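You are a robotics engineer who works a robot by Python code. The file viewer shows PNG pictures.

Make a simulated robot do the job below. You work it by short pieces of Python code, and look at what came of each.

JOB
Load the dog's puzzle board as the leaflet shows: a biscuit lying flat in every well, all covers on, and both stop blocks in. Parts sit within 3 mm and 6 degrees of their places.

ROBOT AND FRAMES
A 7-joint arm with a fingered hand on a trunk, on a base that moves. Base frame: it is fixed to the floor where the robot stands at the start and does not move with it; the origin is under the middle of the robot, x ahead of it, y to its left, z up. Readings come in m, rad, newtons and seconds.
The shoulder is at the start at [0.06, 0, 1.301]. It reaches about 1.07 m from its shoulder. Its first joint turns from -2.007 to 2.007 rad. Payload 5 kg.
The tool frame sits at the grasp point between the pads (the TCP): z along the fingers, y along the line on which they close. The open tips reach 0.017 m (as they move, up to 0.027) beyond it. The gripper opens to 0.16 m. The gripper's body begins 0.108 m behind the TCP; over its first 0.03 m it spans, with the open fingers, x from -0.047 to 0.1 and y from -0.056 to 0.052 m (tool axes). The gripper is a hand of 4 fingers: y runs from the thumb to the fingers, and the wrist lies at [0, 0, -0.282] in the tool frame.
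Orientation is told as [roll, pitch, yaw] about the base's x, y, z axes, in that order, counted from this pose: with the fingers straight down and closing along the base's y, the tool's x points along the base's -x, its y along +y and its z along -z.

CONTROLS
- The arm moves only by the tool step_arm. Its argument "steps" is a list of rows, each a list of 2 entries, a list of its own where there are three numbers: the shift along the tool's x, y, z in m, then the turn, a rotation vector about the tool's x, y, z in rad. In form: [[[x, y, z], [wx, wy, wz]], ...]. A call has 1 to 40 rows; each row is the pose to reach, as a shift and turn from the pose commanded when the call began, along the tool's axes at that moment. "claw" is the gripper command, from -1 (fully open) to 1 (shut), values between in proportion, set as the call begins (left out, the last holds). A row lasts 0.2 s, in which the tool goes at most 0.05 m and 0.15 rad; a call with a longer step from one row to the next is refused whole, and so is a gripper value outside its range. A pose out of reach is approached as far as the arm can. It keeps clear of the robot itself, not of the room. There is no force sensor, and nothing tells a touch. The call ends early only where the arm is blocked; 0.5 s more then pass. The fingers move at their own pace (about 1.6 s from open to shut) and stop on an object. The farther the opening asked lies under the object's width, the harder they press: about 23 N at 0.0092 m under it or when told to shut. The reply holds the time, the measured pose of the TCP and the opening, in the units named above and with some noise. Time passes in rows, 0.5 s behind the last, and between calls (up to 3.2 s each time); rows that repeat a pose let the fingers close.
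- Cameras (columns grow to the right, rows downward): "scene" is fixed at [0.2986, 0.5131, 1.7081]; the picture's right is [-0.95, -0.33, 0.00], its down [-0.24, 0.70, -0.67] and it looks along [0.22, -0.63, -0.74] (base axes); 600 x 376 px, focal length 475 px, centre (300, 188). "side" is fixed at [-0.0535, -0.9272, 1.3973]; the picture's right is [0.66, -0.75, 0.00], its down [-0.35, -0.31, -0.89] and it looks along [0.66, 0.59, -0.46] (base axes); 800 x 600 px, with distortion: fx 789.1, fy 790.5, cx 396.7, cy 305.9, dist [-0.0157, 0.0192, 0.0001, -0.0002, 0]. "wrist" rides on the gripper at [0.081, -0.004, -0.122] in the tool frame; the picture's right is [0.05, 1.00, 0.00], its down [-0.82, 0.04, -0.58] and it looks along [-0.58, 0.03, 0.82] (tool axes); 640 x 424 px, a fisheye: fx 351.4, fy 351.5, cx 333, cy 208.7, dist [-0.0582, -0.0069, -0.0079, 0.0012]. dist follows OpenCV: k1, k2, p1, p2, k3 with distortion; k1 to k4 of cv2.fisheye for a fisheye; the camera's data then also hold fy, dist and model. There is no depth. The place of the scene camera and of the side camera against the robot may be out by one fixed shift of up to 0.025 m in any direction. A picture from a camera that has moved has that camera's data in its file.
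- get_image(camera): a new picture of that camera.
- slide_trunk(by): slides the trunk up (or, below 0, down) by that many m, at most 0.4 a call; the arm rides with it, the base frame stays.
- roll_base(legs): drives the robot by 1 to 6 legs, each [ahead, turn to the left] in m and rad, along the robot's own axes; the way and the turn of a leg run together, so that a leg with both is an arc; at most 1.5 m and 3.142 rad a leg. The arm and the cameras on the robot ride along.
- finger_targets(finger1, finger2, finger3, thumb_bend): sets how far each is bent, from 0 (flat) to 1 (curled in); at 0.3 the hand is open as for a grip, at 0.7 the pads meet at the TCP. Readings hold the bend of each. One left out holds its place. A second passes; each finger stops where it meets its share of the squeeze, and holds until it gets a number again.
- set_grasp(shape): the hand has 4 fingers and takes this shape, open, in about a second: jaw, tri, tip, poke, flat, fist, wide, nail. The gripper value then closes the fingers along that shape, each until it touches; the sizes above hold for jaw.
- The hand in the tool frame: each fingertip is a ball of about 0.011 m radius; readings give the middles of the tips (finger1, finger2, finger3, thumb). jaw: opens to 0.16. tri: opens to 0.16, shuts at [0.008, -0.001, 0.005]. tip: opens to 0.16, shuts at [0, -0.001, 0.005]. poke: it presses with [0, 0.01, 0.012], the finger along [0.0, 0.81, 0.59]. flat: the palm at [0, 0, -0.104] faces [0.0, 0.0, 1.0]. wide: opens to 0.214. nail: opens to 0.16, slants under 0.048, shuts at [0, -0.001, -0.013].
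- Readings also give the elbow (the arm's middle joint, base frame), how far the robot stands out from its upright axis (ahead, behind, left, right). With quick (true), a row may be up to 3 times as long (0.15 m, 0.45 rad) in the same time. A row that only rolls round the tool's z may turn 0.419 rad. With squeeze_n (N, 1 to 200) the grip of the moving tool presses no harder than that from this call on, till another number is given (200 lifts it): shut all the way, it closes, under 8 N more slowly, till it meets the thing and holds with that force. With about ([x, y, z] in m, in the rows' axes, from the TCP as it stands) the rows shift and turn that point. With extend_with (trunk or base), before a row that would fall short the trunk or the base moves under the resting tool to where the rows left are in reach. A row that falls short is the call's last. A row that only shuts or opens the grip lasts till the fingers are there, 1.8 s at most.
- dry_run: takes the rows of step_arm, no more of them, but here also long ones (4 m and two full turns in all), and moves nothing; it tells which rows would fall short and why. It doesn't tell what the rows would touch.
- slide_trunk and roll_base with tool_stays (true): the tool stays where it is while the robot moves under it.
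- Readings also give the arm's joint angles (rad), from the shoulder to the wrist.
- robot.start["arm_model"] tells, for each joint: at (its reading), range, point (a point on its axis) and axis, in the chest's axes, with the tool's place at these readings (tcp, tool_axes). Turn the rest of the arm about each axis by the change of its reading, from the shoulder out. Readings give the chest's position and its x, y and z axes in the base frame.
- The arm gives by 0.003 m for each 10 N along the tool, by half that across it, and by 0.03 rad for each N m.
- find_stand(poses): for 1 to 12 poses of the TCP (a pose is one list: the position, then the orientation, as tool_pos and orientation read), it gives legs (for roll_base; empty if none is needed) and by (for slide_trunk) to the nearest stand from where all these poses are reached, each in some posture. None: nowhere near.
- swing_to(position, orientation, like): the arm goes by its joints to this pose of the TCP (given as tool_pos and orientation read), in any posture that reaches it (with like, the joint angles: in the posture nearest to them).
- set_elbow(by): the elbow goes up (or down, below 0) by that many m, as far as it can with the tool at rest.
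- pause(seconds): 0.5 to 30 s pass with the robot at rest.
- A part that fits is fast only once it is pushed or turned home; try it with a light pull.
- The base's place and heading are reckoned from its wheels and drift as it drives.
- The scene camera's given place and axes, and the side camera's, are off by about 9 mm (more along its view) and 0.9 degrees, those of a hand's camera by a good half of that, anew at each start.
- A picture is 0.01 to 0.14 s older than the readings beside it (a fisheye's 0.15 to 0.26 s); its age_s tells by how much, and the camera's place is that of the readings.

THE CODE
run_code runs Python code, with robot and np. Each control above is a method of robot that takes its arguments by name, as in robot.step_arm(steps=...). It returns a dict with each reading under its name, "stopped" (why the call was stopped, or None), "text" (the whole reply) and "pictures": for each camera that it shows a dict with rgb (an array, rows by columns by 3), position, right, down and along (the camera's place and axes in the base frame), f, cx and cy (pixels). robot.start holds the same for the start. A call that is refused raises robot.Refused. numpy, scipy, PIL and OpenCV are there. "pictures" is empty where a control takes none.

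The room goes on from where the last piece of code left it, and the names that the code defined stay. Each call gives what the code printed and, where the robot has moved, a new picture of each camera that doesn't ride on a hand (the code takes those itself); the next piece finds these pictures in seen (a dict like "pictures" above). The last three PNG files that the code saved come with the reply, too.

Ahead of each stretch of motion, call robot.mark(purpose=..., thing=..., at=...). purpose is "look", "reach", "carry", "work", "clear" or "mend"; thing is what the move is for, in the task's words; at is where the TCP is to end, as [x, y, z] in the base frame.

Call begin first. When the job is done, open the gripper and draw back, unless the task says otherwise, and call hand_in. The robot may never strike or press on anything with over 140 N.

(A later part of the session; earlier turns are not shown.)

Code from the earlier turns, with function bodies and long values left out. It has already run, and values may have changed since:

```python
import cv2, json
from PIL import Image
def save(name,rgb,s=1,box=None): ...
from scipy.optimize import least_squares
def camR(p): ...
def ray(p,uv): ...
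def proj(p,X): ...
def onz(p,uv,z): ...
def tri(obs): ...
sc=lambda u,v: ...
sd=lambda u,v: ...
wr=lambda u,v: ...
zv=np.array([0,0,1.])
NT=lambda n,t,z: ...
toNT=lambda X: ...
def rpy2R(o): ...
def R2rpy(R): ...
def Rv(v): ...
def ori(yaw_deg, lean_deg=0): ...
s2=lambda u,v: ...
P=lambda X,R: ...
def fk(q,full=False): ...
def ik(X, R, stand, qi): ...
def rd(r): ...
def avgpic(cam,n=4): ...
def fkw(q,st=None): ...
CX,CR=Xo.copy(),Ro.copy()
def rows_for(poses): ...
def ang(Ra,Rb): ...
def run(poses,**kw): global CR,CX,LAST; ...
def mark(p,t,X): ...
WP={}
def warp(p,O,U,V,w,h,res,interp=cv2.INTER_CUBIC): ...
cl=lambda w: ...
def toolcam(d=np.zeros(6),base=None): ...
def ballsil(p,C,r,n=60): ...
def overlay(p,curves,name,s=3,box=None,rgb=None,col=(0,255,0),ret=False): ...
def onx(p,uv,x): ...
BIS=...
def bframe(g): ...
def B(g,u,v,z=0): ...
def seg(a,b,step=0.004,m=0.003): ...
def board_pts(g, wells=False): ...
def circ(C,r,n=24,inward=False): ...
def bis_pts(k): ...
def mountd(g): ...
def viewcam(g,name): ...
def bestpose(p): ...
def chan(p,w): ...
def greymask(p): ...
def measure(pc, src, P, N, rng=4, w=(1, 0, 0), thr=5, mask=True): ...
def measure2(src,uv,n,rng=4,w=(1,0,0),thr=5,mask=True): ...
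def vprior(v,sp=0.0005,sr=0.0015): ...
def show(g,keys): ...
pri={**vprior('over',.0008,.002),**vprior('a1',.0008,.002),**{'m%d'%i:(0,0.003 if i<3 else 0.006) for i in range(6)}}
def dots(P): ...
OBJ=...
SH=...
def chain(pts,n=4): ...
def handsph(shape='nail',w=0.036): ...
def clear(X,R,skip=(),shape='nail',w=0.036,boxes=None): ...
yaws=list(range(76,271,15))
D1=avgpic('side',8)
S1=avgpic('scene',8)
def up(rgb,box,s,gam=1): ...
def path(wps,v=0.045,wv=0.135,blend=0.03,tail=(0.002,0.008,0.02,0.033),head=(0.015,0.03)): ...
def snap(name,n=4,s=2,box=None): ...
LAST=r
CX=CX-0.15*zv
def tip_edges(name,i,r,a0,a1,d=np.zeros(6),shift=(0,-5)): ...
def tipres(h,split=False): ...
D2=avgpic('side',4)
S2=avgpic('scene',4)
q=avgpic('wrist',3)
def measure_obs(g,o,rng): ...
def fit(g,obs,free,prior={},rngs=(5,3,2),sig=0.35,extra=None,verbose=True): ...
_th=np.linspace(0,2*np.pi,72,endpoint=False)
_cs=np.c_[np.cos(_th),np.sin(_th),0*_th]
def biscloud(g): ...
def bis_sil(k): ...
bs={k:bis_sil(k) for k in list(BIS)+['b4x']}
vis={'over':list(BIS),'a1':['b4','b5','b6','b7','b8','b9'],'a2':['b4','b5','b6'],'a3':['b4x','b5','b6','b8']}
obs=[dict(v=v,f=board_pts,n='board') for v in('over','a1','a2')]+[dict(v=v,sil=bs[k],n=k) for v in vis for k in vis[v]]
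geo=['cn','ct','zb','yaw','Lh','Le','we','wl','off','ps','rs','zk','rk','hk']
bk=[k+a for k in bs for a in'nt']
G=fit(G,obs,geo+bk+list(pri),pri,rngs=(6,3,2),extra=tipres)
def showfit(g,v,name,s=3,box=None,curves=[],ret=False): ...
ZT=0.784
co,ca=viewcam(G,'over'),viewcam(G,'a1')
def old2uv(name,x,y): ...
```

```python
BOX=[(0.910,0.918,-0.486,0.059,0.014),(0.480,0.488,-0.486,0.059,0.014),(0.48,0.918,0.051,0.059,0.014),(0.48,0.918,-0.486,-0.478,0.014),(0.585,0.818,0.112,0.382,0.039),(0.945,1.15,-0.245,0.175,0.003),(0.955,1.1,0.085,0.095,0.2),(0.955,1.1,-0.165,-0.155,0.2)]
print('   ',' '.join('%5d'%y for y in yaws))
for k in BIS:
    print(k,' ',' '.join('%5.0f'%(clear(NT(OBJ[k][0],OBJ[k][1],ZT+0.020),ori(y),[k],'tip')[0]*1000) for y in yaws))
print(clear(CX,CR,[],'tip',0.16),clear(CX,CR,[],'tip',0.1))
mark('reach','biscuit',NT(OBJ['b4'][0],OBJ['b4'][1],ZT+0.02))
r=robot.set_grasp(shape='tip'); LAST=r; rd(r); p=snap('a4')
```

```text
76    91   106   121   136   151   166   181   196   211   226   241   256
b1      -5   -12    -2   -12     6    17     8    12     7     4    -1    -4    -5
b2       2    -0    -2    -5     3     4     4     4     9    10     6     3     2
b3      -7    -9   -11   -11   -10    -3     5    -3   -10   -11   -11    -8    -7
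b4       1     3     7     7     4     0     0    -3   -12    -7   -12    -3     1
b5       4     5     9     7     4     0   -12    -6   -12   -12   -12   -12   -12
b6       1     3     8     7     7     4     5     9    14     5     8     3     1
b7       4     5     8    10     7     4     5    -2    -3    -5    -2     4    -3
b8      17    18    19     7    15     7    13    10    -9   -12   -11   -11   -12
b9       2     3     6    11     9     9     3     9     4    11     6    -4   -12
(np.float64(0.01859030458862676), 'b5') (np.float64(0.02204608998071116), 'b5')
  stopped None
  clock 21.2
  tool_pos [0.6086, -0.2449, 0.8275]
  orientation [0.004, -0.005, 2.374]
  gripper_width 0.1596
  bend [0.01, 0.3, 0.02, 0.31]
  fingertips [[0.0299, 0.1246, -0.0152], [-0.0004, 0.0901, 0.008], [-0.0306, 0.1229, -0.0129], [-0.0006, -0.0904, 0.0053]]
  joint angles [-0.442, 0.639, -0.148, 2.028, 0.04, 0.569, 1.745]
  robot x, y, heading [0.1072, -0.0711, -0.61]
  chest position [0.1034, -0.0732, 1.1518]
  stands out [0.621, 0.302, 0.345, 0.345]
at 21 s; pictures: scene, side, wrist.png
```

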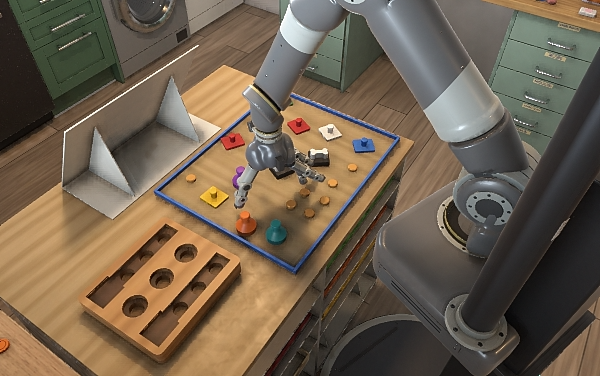

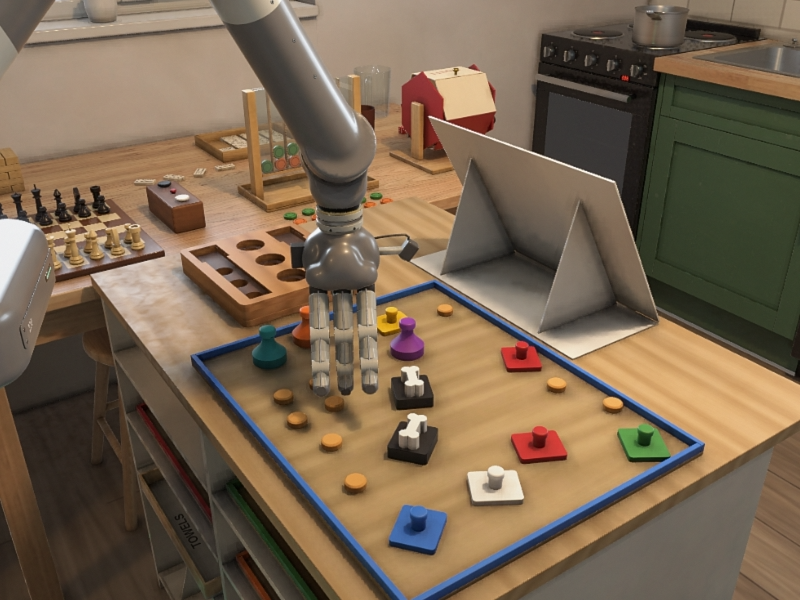

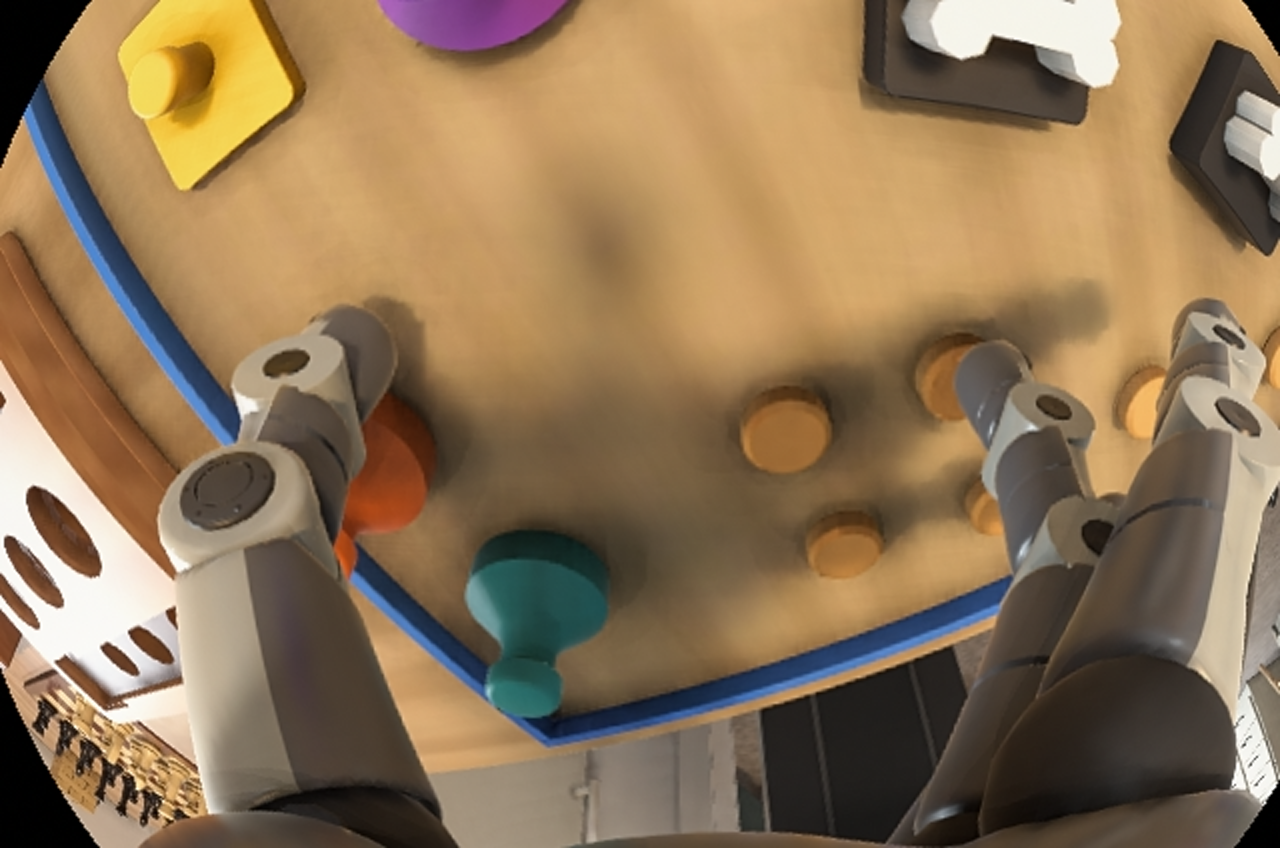

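```python
obs+=[dict(v='a4',sil=bs[k],n=k) for k in('b4x','b5','b6','b8')]; pri.update(vprior('a4')); pri.update(vprior('a3',0.001,0.004)); pri.update(vprior('a1',0.001,0.003)); pri.update(vprior('over',0.001,0.003))
G=fit(G,obs,geo+bk+list(pri),pri,rngs=(4,2),extra=tipres)
show(G,geo); show(G,list(pri)); show(G,bk)
Xh=NT(G['b4xn'],G['b4xt'],0.826)
run(path([(Xh,ori(123))],v=0.02,wv=0.1,tail=(0.0004,0.002,0.007,0.014),head=(0.008,0.014)),claw=cl(0.037)); rd(LAST); p=snap('a5')
```

```text
over/board:239,0.22 a1/board:306,0.15 a2/board:178,0.13 over/b1:34,0.31 over/b2:36,0.49 over/b3:26,0.20 over/b4:36,0.28 over/b5:36,0.27 over/b6:36,0.24 over/b7:36,0.30 over/b8:36,0.35 over/b9:33,0.44 a1/b4:36,0.24 a1/b5:36,0.12 a1/b6:36,0.20 a1/b7:36,0.16 a1/b8:36,0.28 a1/b9:36,0.45 a2/b4:29,0.66 a2/b5:24,0.51 a2/b6:22,0.59 a3/b4x:13,0.63 a3/b5:20,0.21 a3/b6:31,0.25 a3/b8:30,0.60 a4/b4x:31,0.34 a4/b5:15,0.37 a4/b6:32,0.34 a4/b8:25,0.33
cn=700.6(1.2) ct=245.5(1.6) zb=822.3(1.5) yaw=21.2(3.4) Lh=116.8(0.6) Le=59.2(0.8) we=25.7(0.2) wl=19.7(0.1) off=75.8(0.4) ps=78.3(0.4) rs=25.6(0.1) zk=792.4(1.1) rk=13.8(0.1) hk=8.3(0.3)
over_0=-1.0(0.7) over_1=0.0(0.7) over_2=-0.7(0.8) over_3=0.9(2.1) over_4=1.2(2.1) over_5=-0.3(1.3) a1_0=0.3(0.6) a1_1=-0.5(0.5) a1_2=0.4(0.6) a1_3=-0.8(1.7) a1_4=-1.6(2.1) a1_5=0.1(1.3) m0=-2.8(0.5) m1=-0.1(0.5) m2=-1.8(0.5) m3=0.8(2.0) m4=5.4(2.1) m5=0.1(3.2) a2_0=-0.1(0.4) a2_1=0.7(0.4) a2_2=0.2(0.4) a2_3=-0.4(1.3) a2_4=0.2(1.3) a2_5=-0.3(1.2) a3_0=0.4(0.5) a3_1=-1.7(0.5) a3_2=0.4(0.6) a3_3=-0.3(2.8) a3_4=-0.3(3.2) a3_5=4.8(2.4) a4_0=0.2(0.4) a4_1=-0.2(0.4) a4_2=-0.2(0.4) a4_3=-0.3(1.4) a4_4=-0.2(1.4) a4_5=-0.4(1.3)
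b1n=872.4(0.9) b1t=-31.8(0.9) b2n=866.0(1.1) b2t=-292.6(1.2) b3n=893.1(1.3) b3t=-368.6(1.5) b4n=649.3(0.7) b4t=-91.4(0.5) b5n=592.1(0.8) b5t=-157.7(0.6) b6n=543.8(0.9) b6t=-104.7(0.6) b7n=534.1(1.0) b7t=-162.2(0.7) b8n=547.8(1.0) b8t=-227.1(0.8) b9n=532.3(1.3) b9t=-308.6(1.1) b4xn=598.6(0.8) b4xt=-103.9(0.5)
t 23.1 at [ 0.5997 -0.1047  0.8252] err mm [ 1.2 -0.9 -0.8] mrad [-0. -4.  2.] w 0.0577 q [-0.443, 0.574, -0.185, 2.192, 0.157, 0.454, 1.874] chest 1.1518
  stopped None
  clock 23.1
  tool_pos [0.5566, -0.2467, 0.8252]
  orientation [-0.003, 0.002, 2.149]
  gripper_width 0.0577
  bend [0.01, 0.59, 0.02, 0.52]
  fingertips [[0.0299, 0.1246, -0.0152], [-0.0003, 0.0321, 0.0058], [-0.0306, 0.1229, -0.0129], [-0.0004, -0.0488, 0.0049]]
  joint angles [-0.443, 0.574, -0.185, 2.192, 0.157, 0.454, 1.874]
  robot x, y, heading [0.1072, -0.0711, -0.61]
  chest position [0.1035, -0.0732, 1.1518]
  stands out [0.573, 0.302, 0.345, 0.345]
at 23 s; pictures: scene, side, wrist.png
```

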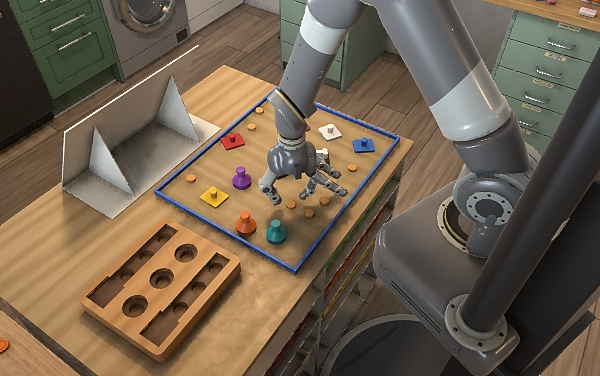

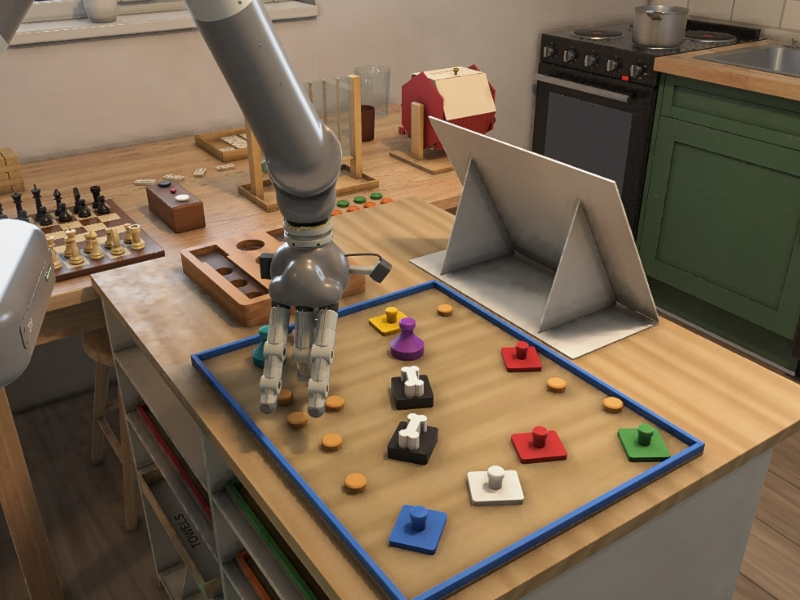

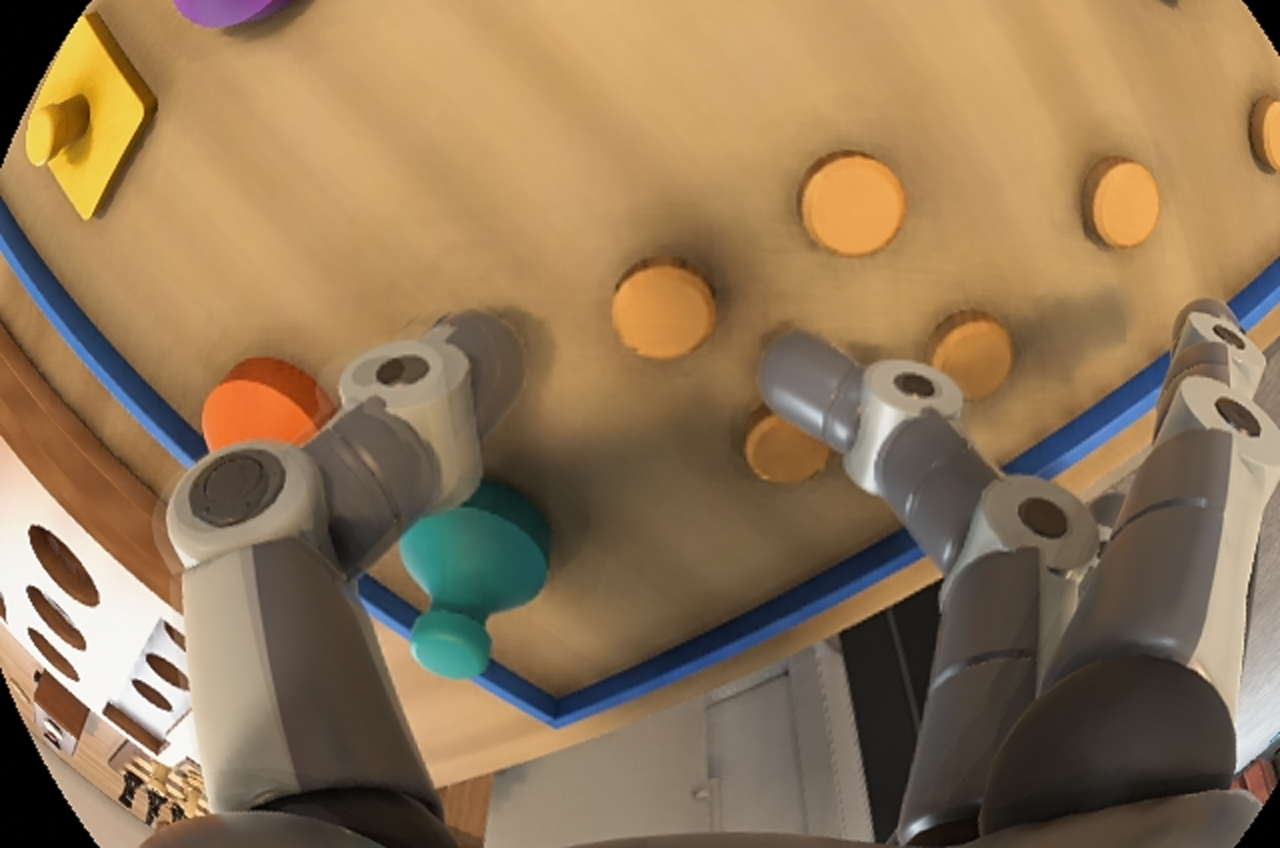

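```python
p=snap('a5',4)
obs+=[dict(v='a5',sil=bs[k],n=k) for k in('b4x','b5','b6','b7','b8')]; pri.update(vprior('a5'))
G=fit(G,obs,geo+bk+list(pri),pri,rngs=(4,2),extra=tipres)
show(G,geo); show(G,list(pri)); show(G,bk)
c=viewcam(G,'a5'); print('biscuit top in tool',(c['Rt'].T@(NT(G['b4xn'],G['b4xt'],G['zk'])-c['Xt'])*1000).round(1))
print(robot.dry_run(steps=[[[0,0,0.001],[0,0,0]]])['text'])
```

```text
over/board:239,0.21 a1/board:306,0.15 a2/board:178,0.13 over/b1:34,0.50 over/b2:36,0.57 over/b3:26,0.32 over/b4:36,0.43 over/b5:36,0.27 over/b6:36,0.29 over/b7:36,0.48 over/b8:36,0.45 over/b9:33,0.64 a1/b4:36,0.32 a1/b5:36,0.16 a1/b6:36,0.15 a1/b7:36,0.26 a1/b8:36,0.47 a1/b9:36,0.47 a2/b4:31,0.54 a2/b5:23,0.40 a2/b6:21,0.47 a3/b4x:13,0.68 a3/b5:20,0.31 a3/b6:31,0.29 a3/b8:28,0.45 a4/b4x:33,0.33 a4/b5:15,0.21 a4/b6:33,0.25 a4/b8:25,0.23 a5/b4x:36,1.01 a5/b5:34,0.70 a5/b6:21,0.94 a5/b7:25,0.35 a5/b8:29,0.71
cn=701.0(1.1) ct=244.8(1.5) zb=823.0(1.5) yaw=20.7(3.2) Lh=116.5(0.6) Le=59.0(0.8) we=25.6(0.2) wl=19.7(0.1) off=75.6(0.4) ps=78.1(0.4) rs=25.6(0.1) zk=792.9(0.9) rk=13.4(0.1) hk=9.2(0.2)
over_0=-0.9(0.7) over_1=0.0(0.7) over_2=-0.9(0.8) over_3=0.0(2.0) over_4=1.0(2.0) over_5=-0.7(1.2) a1_0=0.4(0.6) a1_1=-0.5(0.5) a1_2=0.2(0.6) a1_3=-1.5(1.7) a1_4=-1.7(2.1) a1_5=-0.5(1.2) m0=-2.6(0.5) m1=0.0(0.4) m2=-1.8(0.5) m3=1.3(1.9) m4=4.6(1.9) m5=0.2(3.0) a2_0=-0.0(0.4) a2_1=0.8(0.3) a2_2=0.1(0.4) a2_3=-0.5(1.3) a2_4=0.1(1.3) a2_5=-0.7(1.2) a3_0=0.6(0.4) a3_1=-1.6(0.4) a3_2=0.3(0.5) a3_3=-1.4(2.7) a3_4=1.0(3.1) a3_5=4.7(2.3) a4_0=0.3(0.3) a4_1=-0.1(0.3) a4_2=-0.2(0.4) a4_3=-0.6(1.4) a4_4=-0.1(1.4) a4_5=-0.5(1.2) a5_0=-0.4(0.4) a5_1=-0.1(0.4) a5_2=0.2(0.4) a5_3=1.0(1.4) a5_4=-0.6(1.5) a5_5=0.7(1.2)
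b1n=872.4(0.8) b1t=-32.3(0.9) b2n=865.6(1.0) b2t=-292.6(1.2) b3n=892.8(1.2) b3t=-368.7(1.4) b4n=649.4(0.6) b4t=-91.6(0.4) b5n=592.4(0.6) b5t=-157.7(0.5) b6n=543.9(0.7) b6t=-104.6(0.5) b7n=534.1(0.8) b7t=-162.0(0.6) b8n=547.7(0.8) b8t=-227.5(0.7) b9n=532.2(1.1) b9t=-308.4(0.9) b4xn=598.9(0.6) b4xt=-103.5(0.4)
biscuit top in tool [-0.4 -0.8 32.8]
every row is in reach
fingertips at the last pose, as now bent (base frame): [[0.467, -0.339, 0.84], [0.531, -0.261, 0.819], [0.436, -0.287, 0.838], [0.586, -0.226, 0.821]]
at 23 s; pictures: scene, side, wrist.png
```

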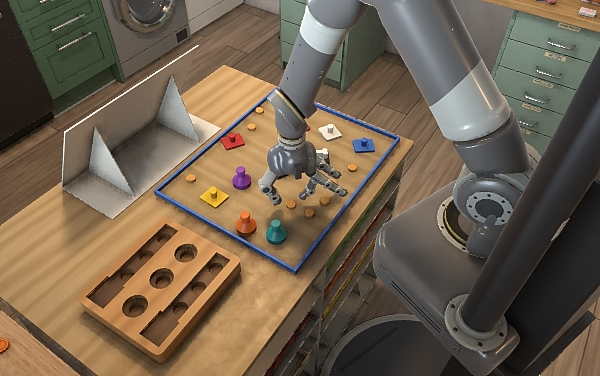

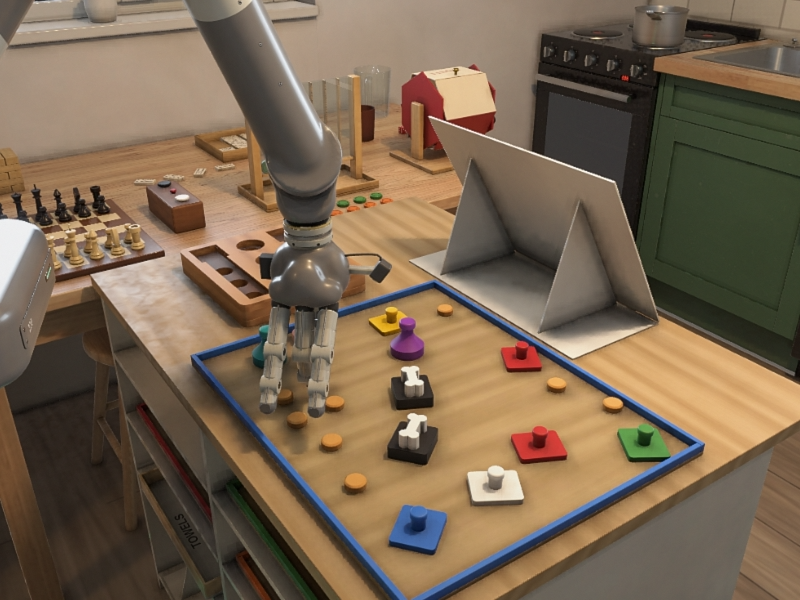

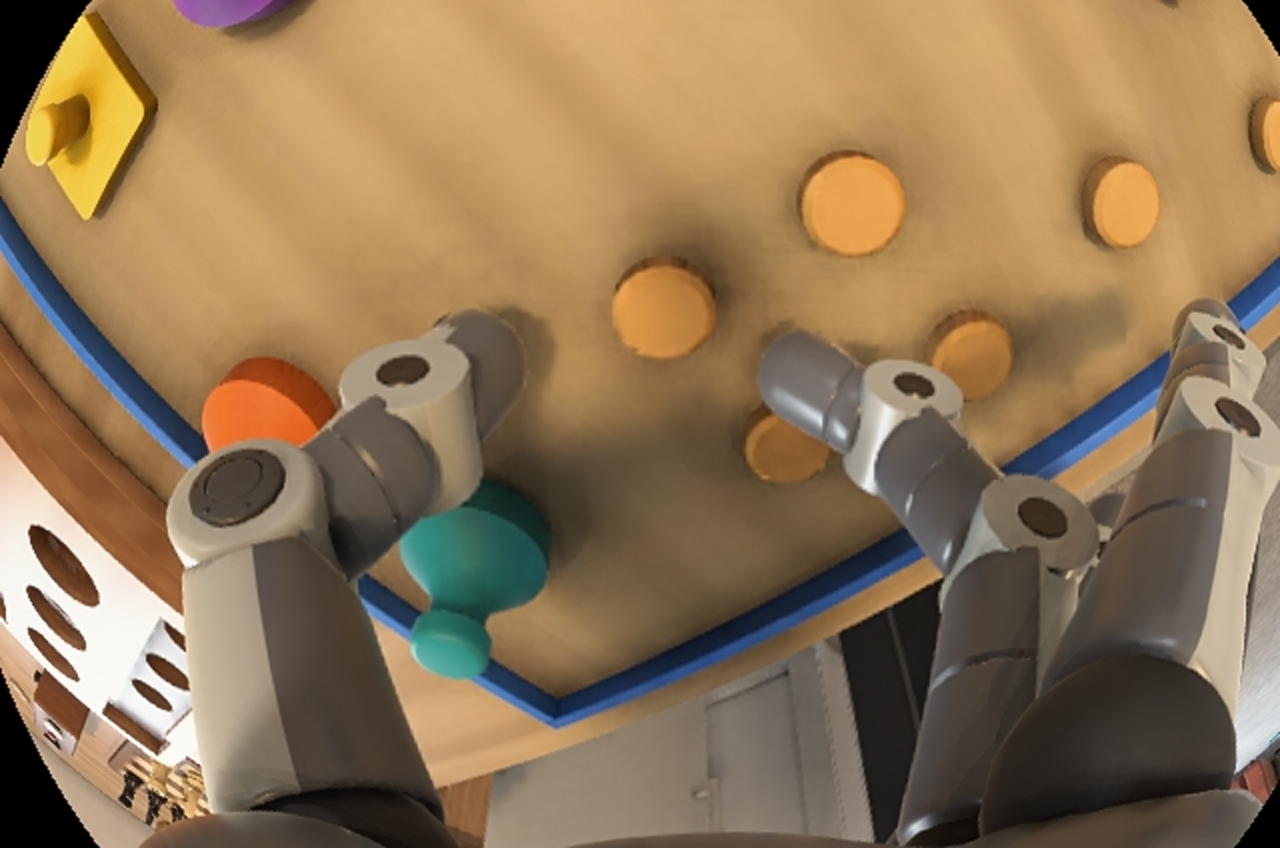

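```python
Xg=NT(G['b4xn'],G['b4xt'],0.8000)
run(path([(Xg,CR)],v=0.01,tail=(0.001,0.004,0.008),head=(0.006,))); print(LAST['fingertips'])
p=snap('a6',3,0)
run([(CX,CR)],claw=1,squeeze_n=5); print(LAST['fingertips'])
p=snap('a7',3,0)
Image.fromarray(np.vstack([up(WP[k]['rgb'],(200,120,470,250),5) for k in('a6','a7')])).save('c1.png')
```

```text
t 24.8 at [ 0.5997 -0.1023  0.8044] err mm [0.7 1.3 4.4] mrad [  2. -10.   3.] w 0.0379 q [-0.421, 0.628, -0.159, 2.182, 0.195, 0.396, 1.866] chest 1.1526
[[0.0299, 0.1246, -0.0152], [-0.0002, 0.0293, 0.007], [-0.0306, 0.1229, -0.0129], [-0.0004, -0.0309, 0.0036]]
t 25.4 at [ 0.6006 -0.1021  0.8045] err mm [1.6 1.4 4.5] mrad [  2. -10.   3.] w 0.0292 q [-0.424, 0.628, -0.161, 2.182, 0.194, 0.4, 1.868] chest 1.1524
[[0.0299, 0.1246, -0.0152], [-0.0006, 0.0258, 0.0057], [-0.0306, 0.1229, -0.0129], [0.0, -0.0272, 0.004]]
at 25 s; pictures: scene, side, c1.png
```

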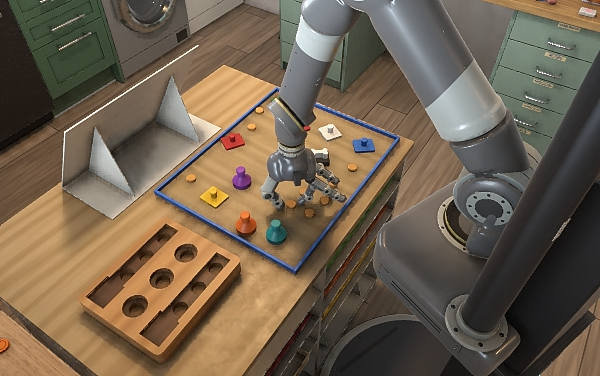

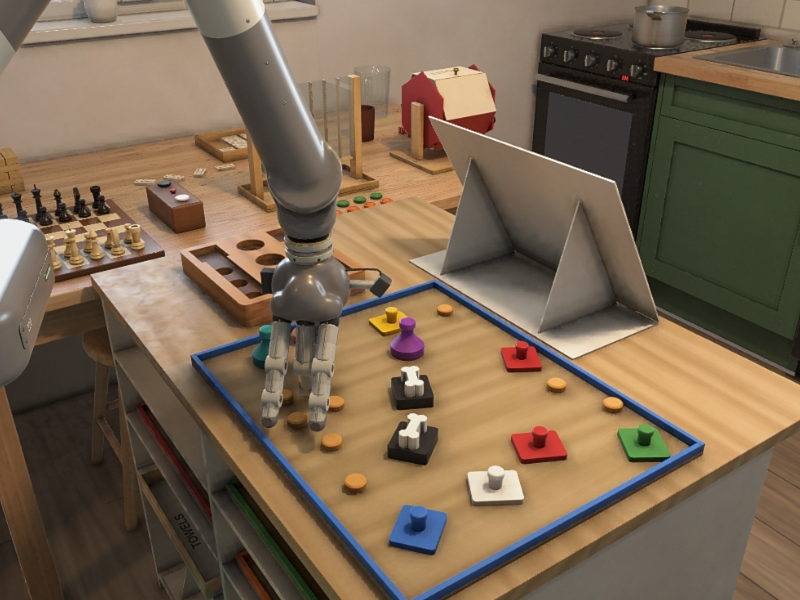

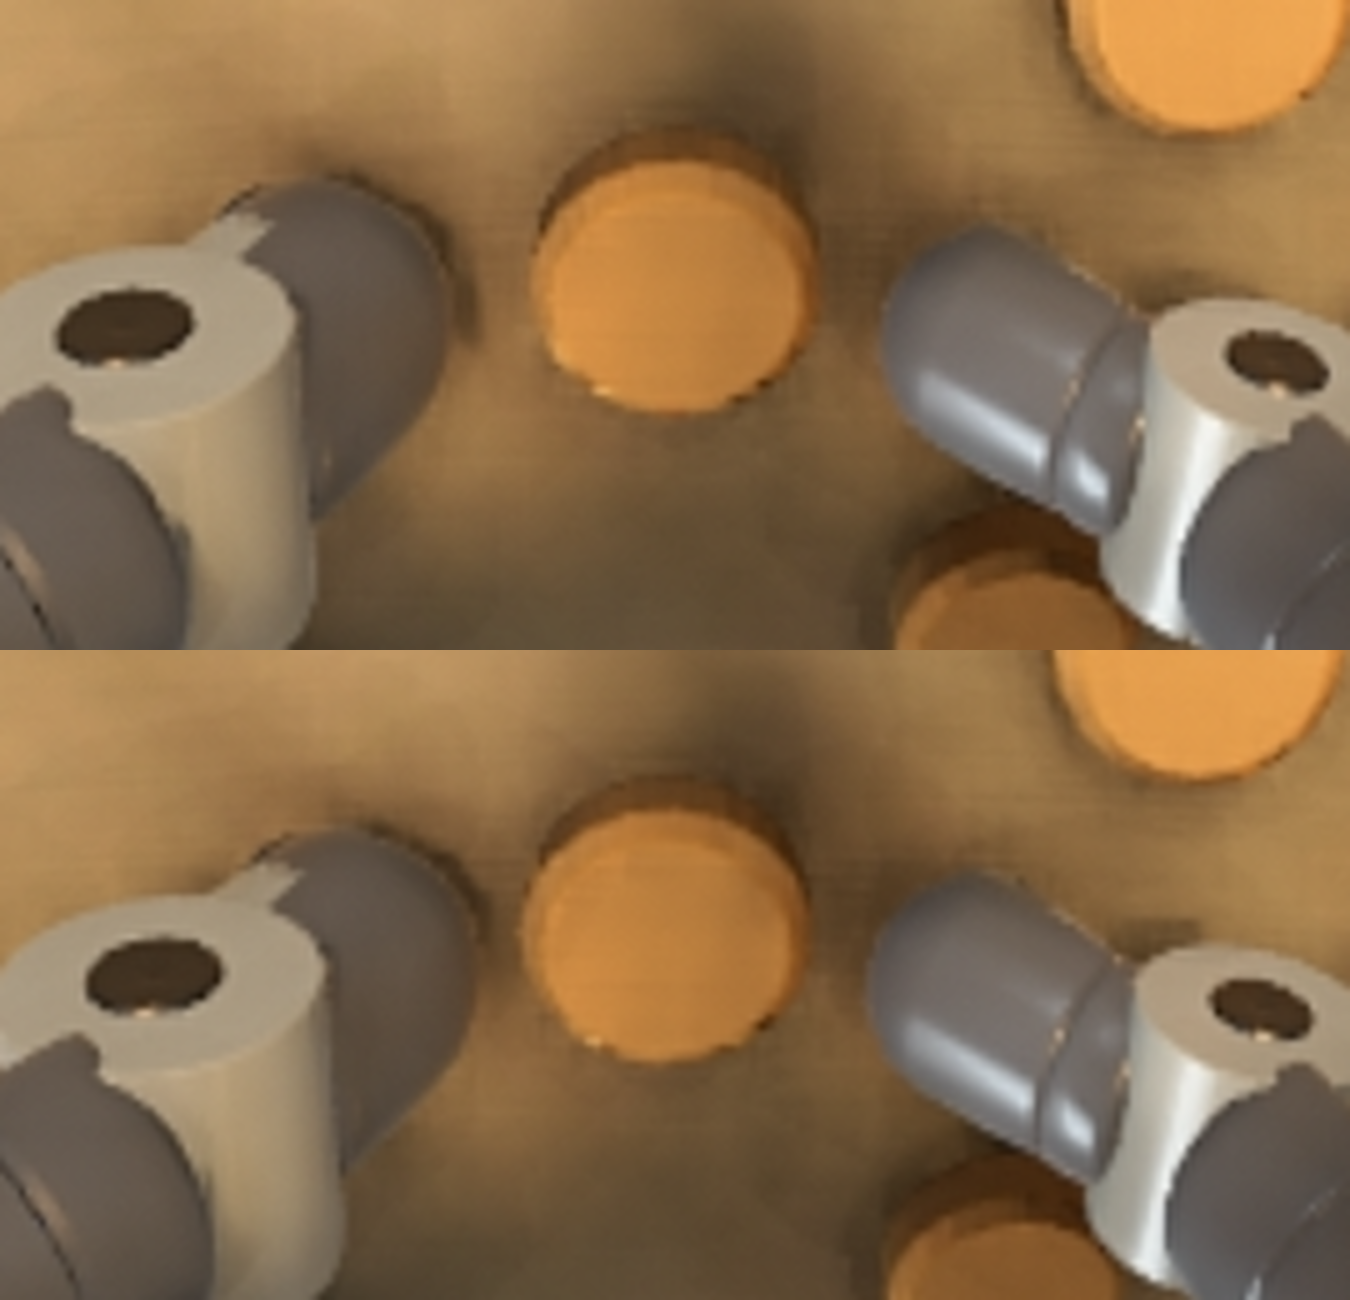

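```python
Xg2=CX+0.0037*zv
run([(CX+0.003*zv,CR),(Xg2,CR)]); print(LAST['fingertips'])
p=snap('a8',3,0)
Image.fromarray(np.vstack([up(WP[k]['rgb'],(200,120,470,250),5) for k in('a7','a8')])).save('c1.png')
```

```text
t 26.4 at [ 0.5999 -0.1024  0.8054] err mm [1.  1.1 1.7] mrad [  2. -11.   3.] w 0.0193 q [-0.419, 0.625, -0.157, 2.185, 0.197, 0.396, 1.864] chest 1.1517
[[0.0294, 0.1191, -0.009], [0.0, 0.0198, 0.006], [-0.0305, 0.116, -0.0063], [0.0002, -0.0232, 0.0052]]
at 26 s; pictures: scene, side, c1.png
```

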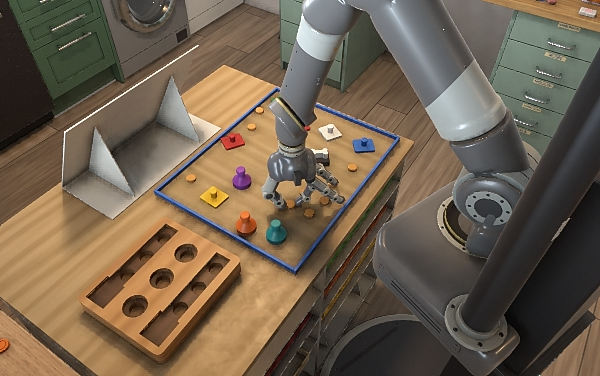

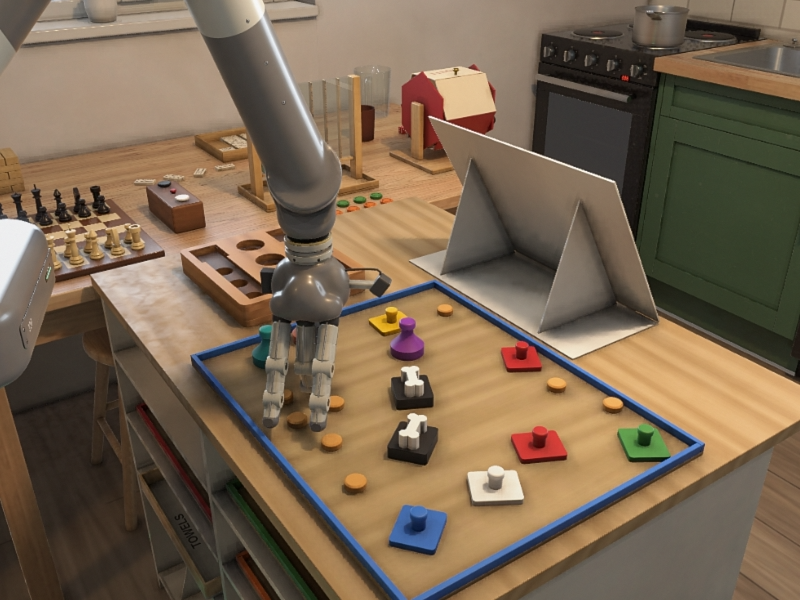

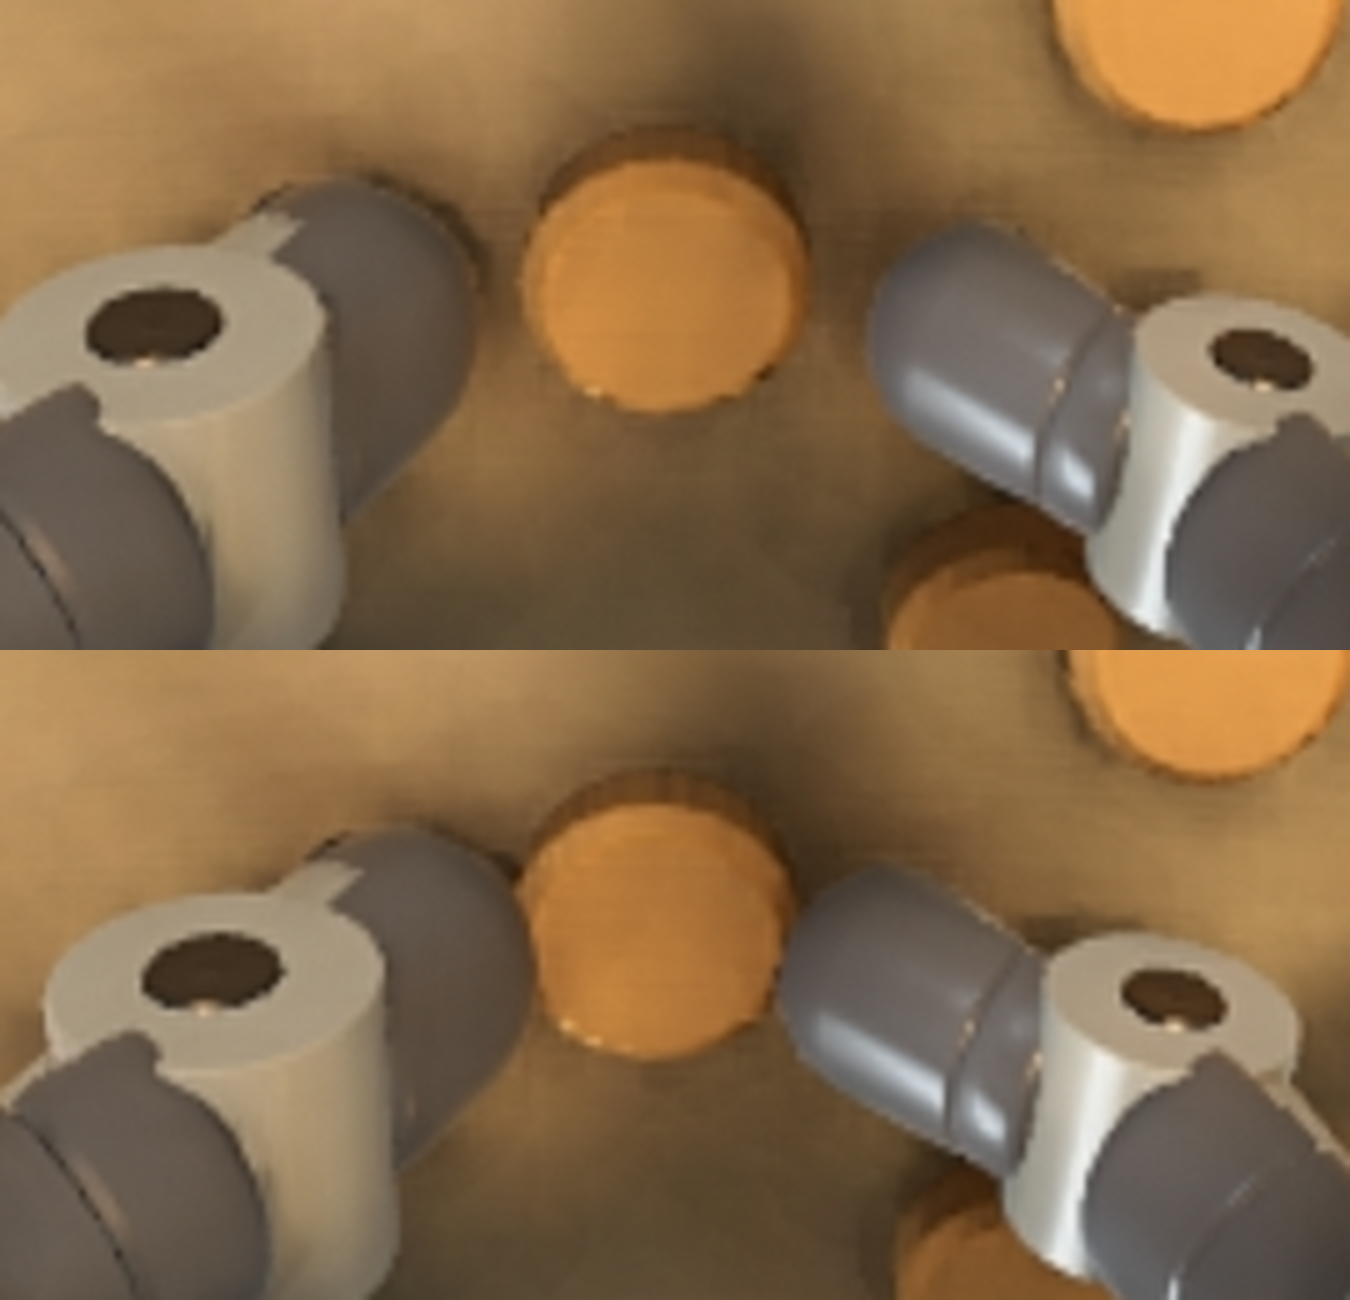

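```python
mark('carry','biscuit',B(G,0.027,-G['off'],0.02)[0])
run([(CX+dz*zv,CR) for dz in(0.004,0.011,0.019,0.027,0.033,0.035)]); print(LAST['fingertips'])
p=snap('a9',3,0)
Image.fromarray(np.vstack([up(WP[k]['rgb'],(200,100,470,250),5) for k in('a8','a9')])).save('c1.png')
```

```text
t 28.1 at [ 0.5994 -0.1048  0.8386] err mm [ 0.4 -1.3 -0.1] mrad [-1. -3.  3.] w 0.0002 q [-0.466, 0.543, -0.208, 2.196, 0.147, 0.489, 1.869] chest 1.1518
[[0.03, 0.125, -0.0156], [0.0002, 0.0096, 0.0065], [-0.03, 0.1211, -0.0105], [-0.0003, -0.011, 0.0033]]
at 28 s; pictures: scene, side, c1.png
```

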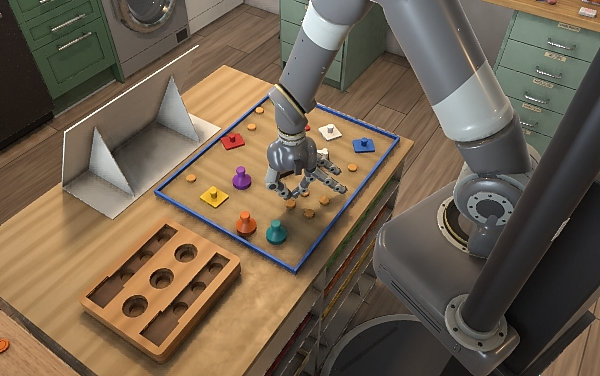

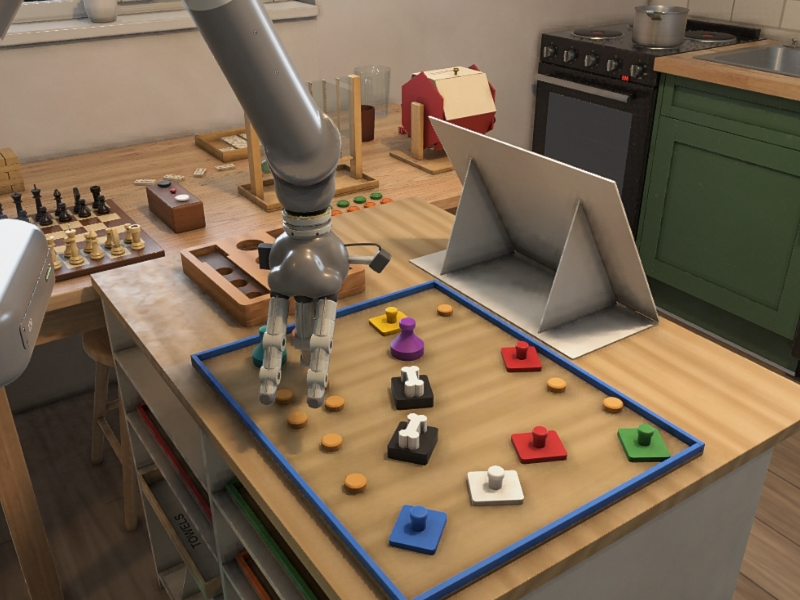

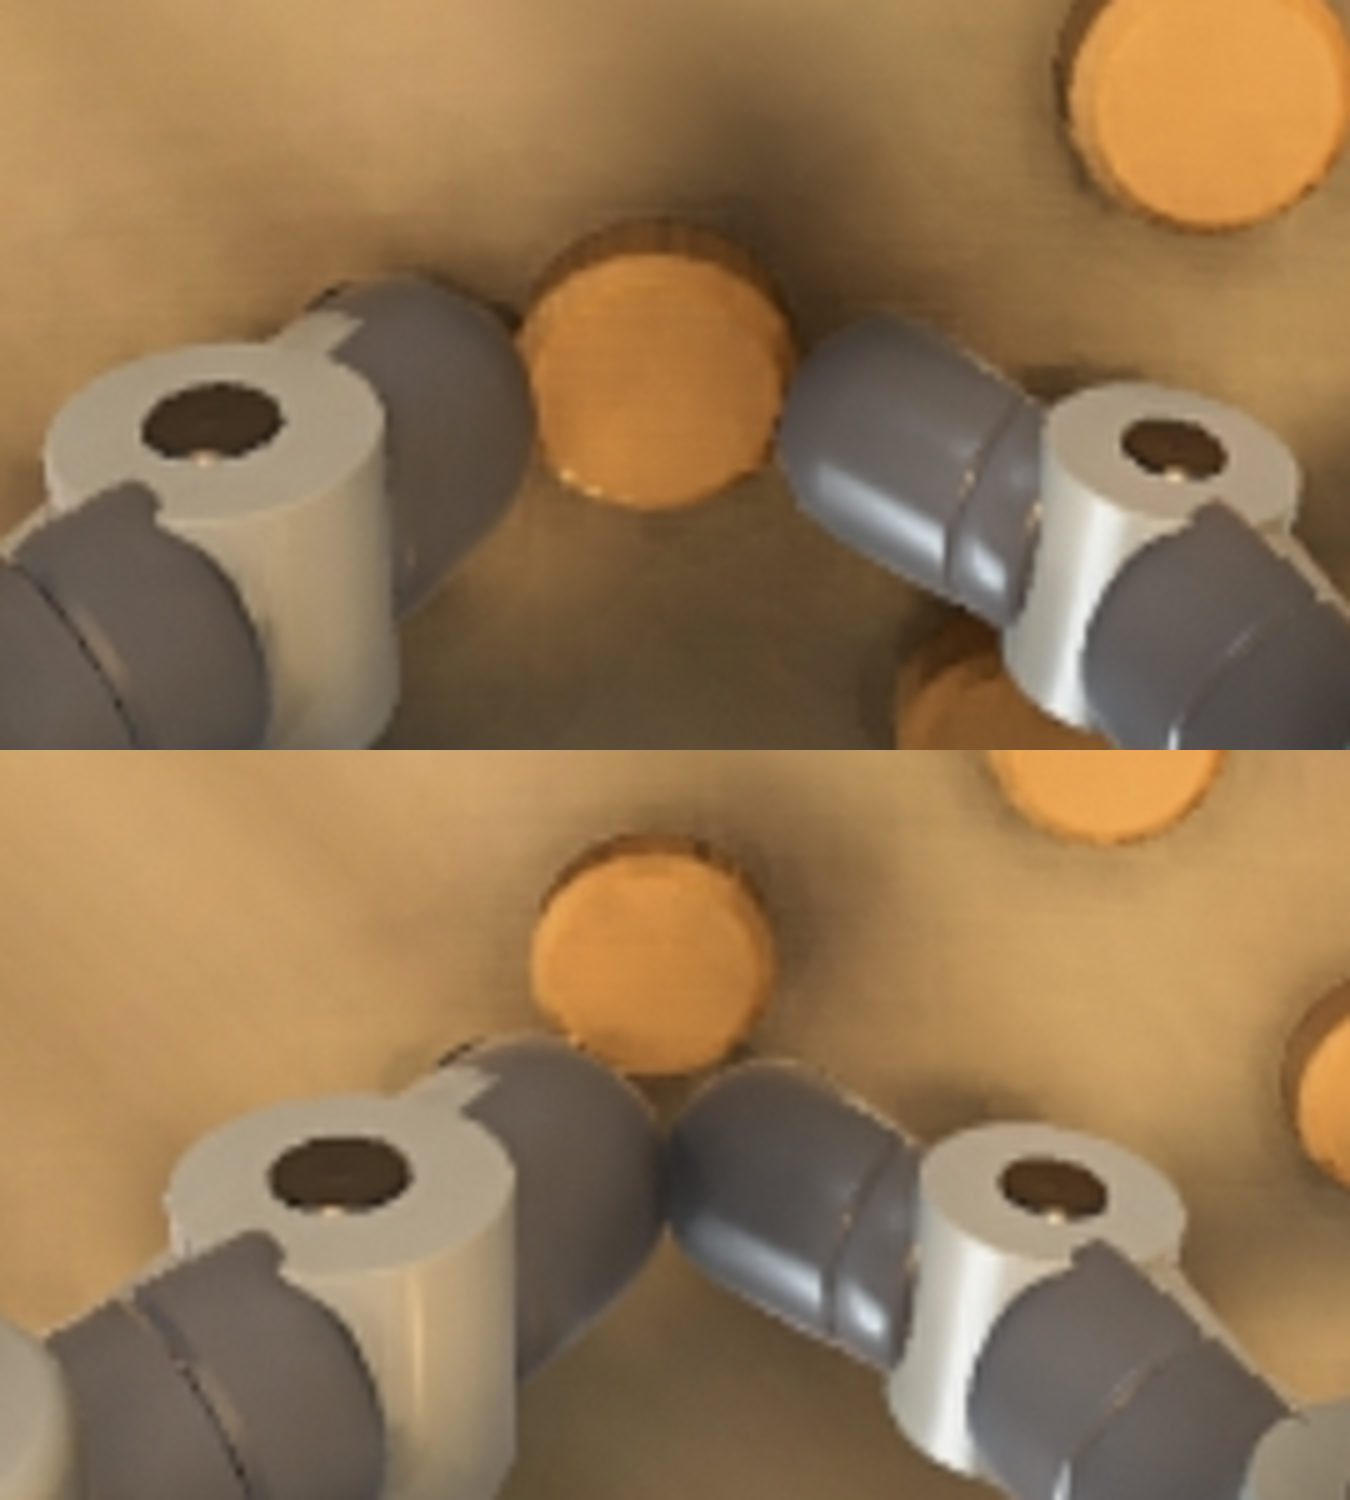

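```python
def handsph(shape='nail',w=0.036):
    S=[chain([(x,0.1235,-0.0135,0.011),(x,0.105,-0.036,0.0125),(x,0.082,-0.063,0.0145),(x,0.05,-0.11,0.018)]) for x in(-.03,.03)]
    y=w/2+0.0115
    if shape=='nail':
        S.append(chain([(0,y,-0.0125,0.011),(0,y+0.022,-0.022,0.0125),(0,0.070,-0.056,0.015),(0,0.04,-0.11,0.02)]))
        S.append(chain([(0,-y,-0.0135,0.012),(0,-y-0.0245,-0.0186,0.0135),(0,-0.074,-0.054,0.018),(0,-0.04,-0.11,0.022)]))
    else:
        S.append(chain([(0,y,0.006,0.0115),(0,y+0.016,-0.014,0.0125),(0,y/2+0.043,-0.05,0.015),(0,0.04,-0.11,0.02)]))
        S.append(chain([(0,-y,0.004,0.0125),(0,-y-0.014,-0.018,0.0135),(0,-y/2-0.052,-0.05,0.018),(0,-0.04,-0.11,0.022)]))
    S.append(np.array([(0.085,0,-0.125,0.025)]))
    return np.vstack(S)
def ori2(yaw,lean=0,roll=0):
    # roll>0 lifts the idle (+y) side
    return ori(yaw,lean)@Rv([-np.radians(roll),0,0])
print((ori2(166,0,5)@[0,0.123,0])[2])
for k in BIS:
    if k!='b4': OBJ[k]=(G[k+'n'],G[k+'t'],'b')
OBJ['b4']=(G['b4xn'],G['b4xt'],'b'); SH['b']=[(0.013,0.009)]; SH['s']=[(0.036,0.007),(0.010,0.03)]
def good(k,skip,roll=0,lean=0,thr=0.003,w=0.035):
    ys=np.arange(66,400,3); c=np.array([clear(NT(OBJ[k][0],OBJ[k][1],ZT+0.002+0.02*np.radians(roll)),ori2(y,lean,roll),[k]+list(skip),'nail',w)[0] for y in ys])
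    out=[];i=0
    while i<len(ys):
        if c[i]>thr:
            j=i
            while j+1<len(ys) and c[j+1]>thr: j+=1
            m=i+np.argmax(c[i:j+1]); out.append(f'{ys[i]}-{ys[j]}[{ys[m]}:{c[m]*1000:.0f}]'); i=j
        i+=1
    return ' '.join(out)
for k in BIS: print(k,good(k,[]),'   || alone:',good(k,BIS))
print('roll 4')
for k in BIS: print(k,good(k,[],4))
```

```text
0.010720156357961957
b1 144-162[159:9] 183-183[183:4] 330-363[345:13]    || alone: 144-162[159:9] 183-183[183:4] 330-363[345:13]
b2 363-378[375:6]    || alone: 363-378[372:8]
b3     || alone: 
b4 285-291[288:5]    || alone: 132-168[144:25] 258-258[258:6] 285-291[288:10]
b5 288-315[297:11]    || alone: 135-144[141:10] 276-327[306:24] 351-354[351:7]
b6 108-111[111:5] 135-135[135:4] 195-198[195:7] 372-372[372:4]    || alone: 108-111[111:5] 135-141[135:7] 162-198[183:25] 372-378[375:10] 399-399[399:3]
b7 312-315[312:4]    || alone: 138-147[141:10] 165-171[168:9] 312-315[312:4] 321-342[333:14] 366-372[369:10]
b8 99-108[108:7] 132-138[135:7] 321-321[321:4] 348-348[348:3] 375-375[375:4]    || alone: 99-108[108:7] 132-138[135:9] 159-180[168:15] 303-351[336:37] 375-375[375:4]
b9 141-144[141:8] 315-324[321:9] 339-345[342:5] 366-372[372:5]    || alone: 141-144[141:8] 315-345[327:13] 366-372[372:5]
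roll 4
b1 144-165[153:12] 180-192[183:11] 306-369[345:18]
b2 195-195[195:4] 210-219[210:5] 294-303[300:5] 318-330[321:8] 345-360[351:7] 372-375[375:4]
b3 
b4 126-153[138:6] 165-165[165:3] 288-291[291:5]
b5 75-78[78:3] 105-105[105:4] 288-327[297:9] 348-354[354:4] 378-381[378:7]
b6 108-117[114:7] 132-138[135:7] 162-201[195:12] 369-369[369:3]
b7 111-120[120:6] 315-333[324:5] 390-399[393:5]
b8 69-114[108:11] 129-141[141:5] 303-354[351:8] 372-372[372:3]
b9 120-123[120:5] 138-150[141:8] 171-183[177:8] 315-339[324:10] 375-375[375:4] 390-399[390:5]
at 28 s; pictures: none, as the robot has not moved
```

```python
Xh=NT(OBJ['b8'][0],OBJ['b8'][1],ZT+0.022)
mark('mend','biscuit',Xh-0.02*zv)
r=robot.set_grasp(shape='nail'); LAST=r
TAIL=(0.0004,0.002,0.007,0.014,0.025,0.035)
ps=path([(Xh+0.028*zv,ori(135)),(Xh,ori(135))],v=0.02,wv=0.1,tail=TAIL,head=(0.008,0.014),blend=0.025); print(len(ps))
run(ps,claw=cl(0.035),squeeze_n=200); print(LAST['fingertips']); p=snap('c1')
```

```text
12
t 31.9 at [ 0.5476 -0.2275  0.8056] err mm [-0.1  0.  -0.4] mrad [ 3.  1. -2.] w 0.0343 q [-0.066, 0.597, -0.119, 2.239, 0.129, 0.367, 1.412] chest 1.1518
[[0.03, 0.1238, -0.0142], [0.0005, 0.028, -0.0118], [-0.0299, 0.1248, -0.0148], [0.0001, -0.0327, -0.0134]]
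at 32 s; pictures: scene, side, wrist.png
```

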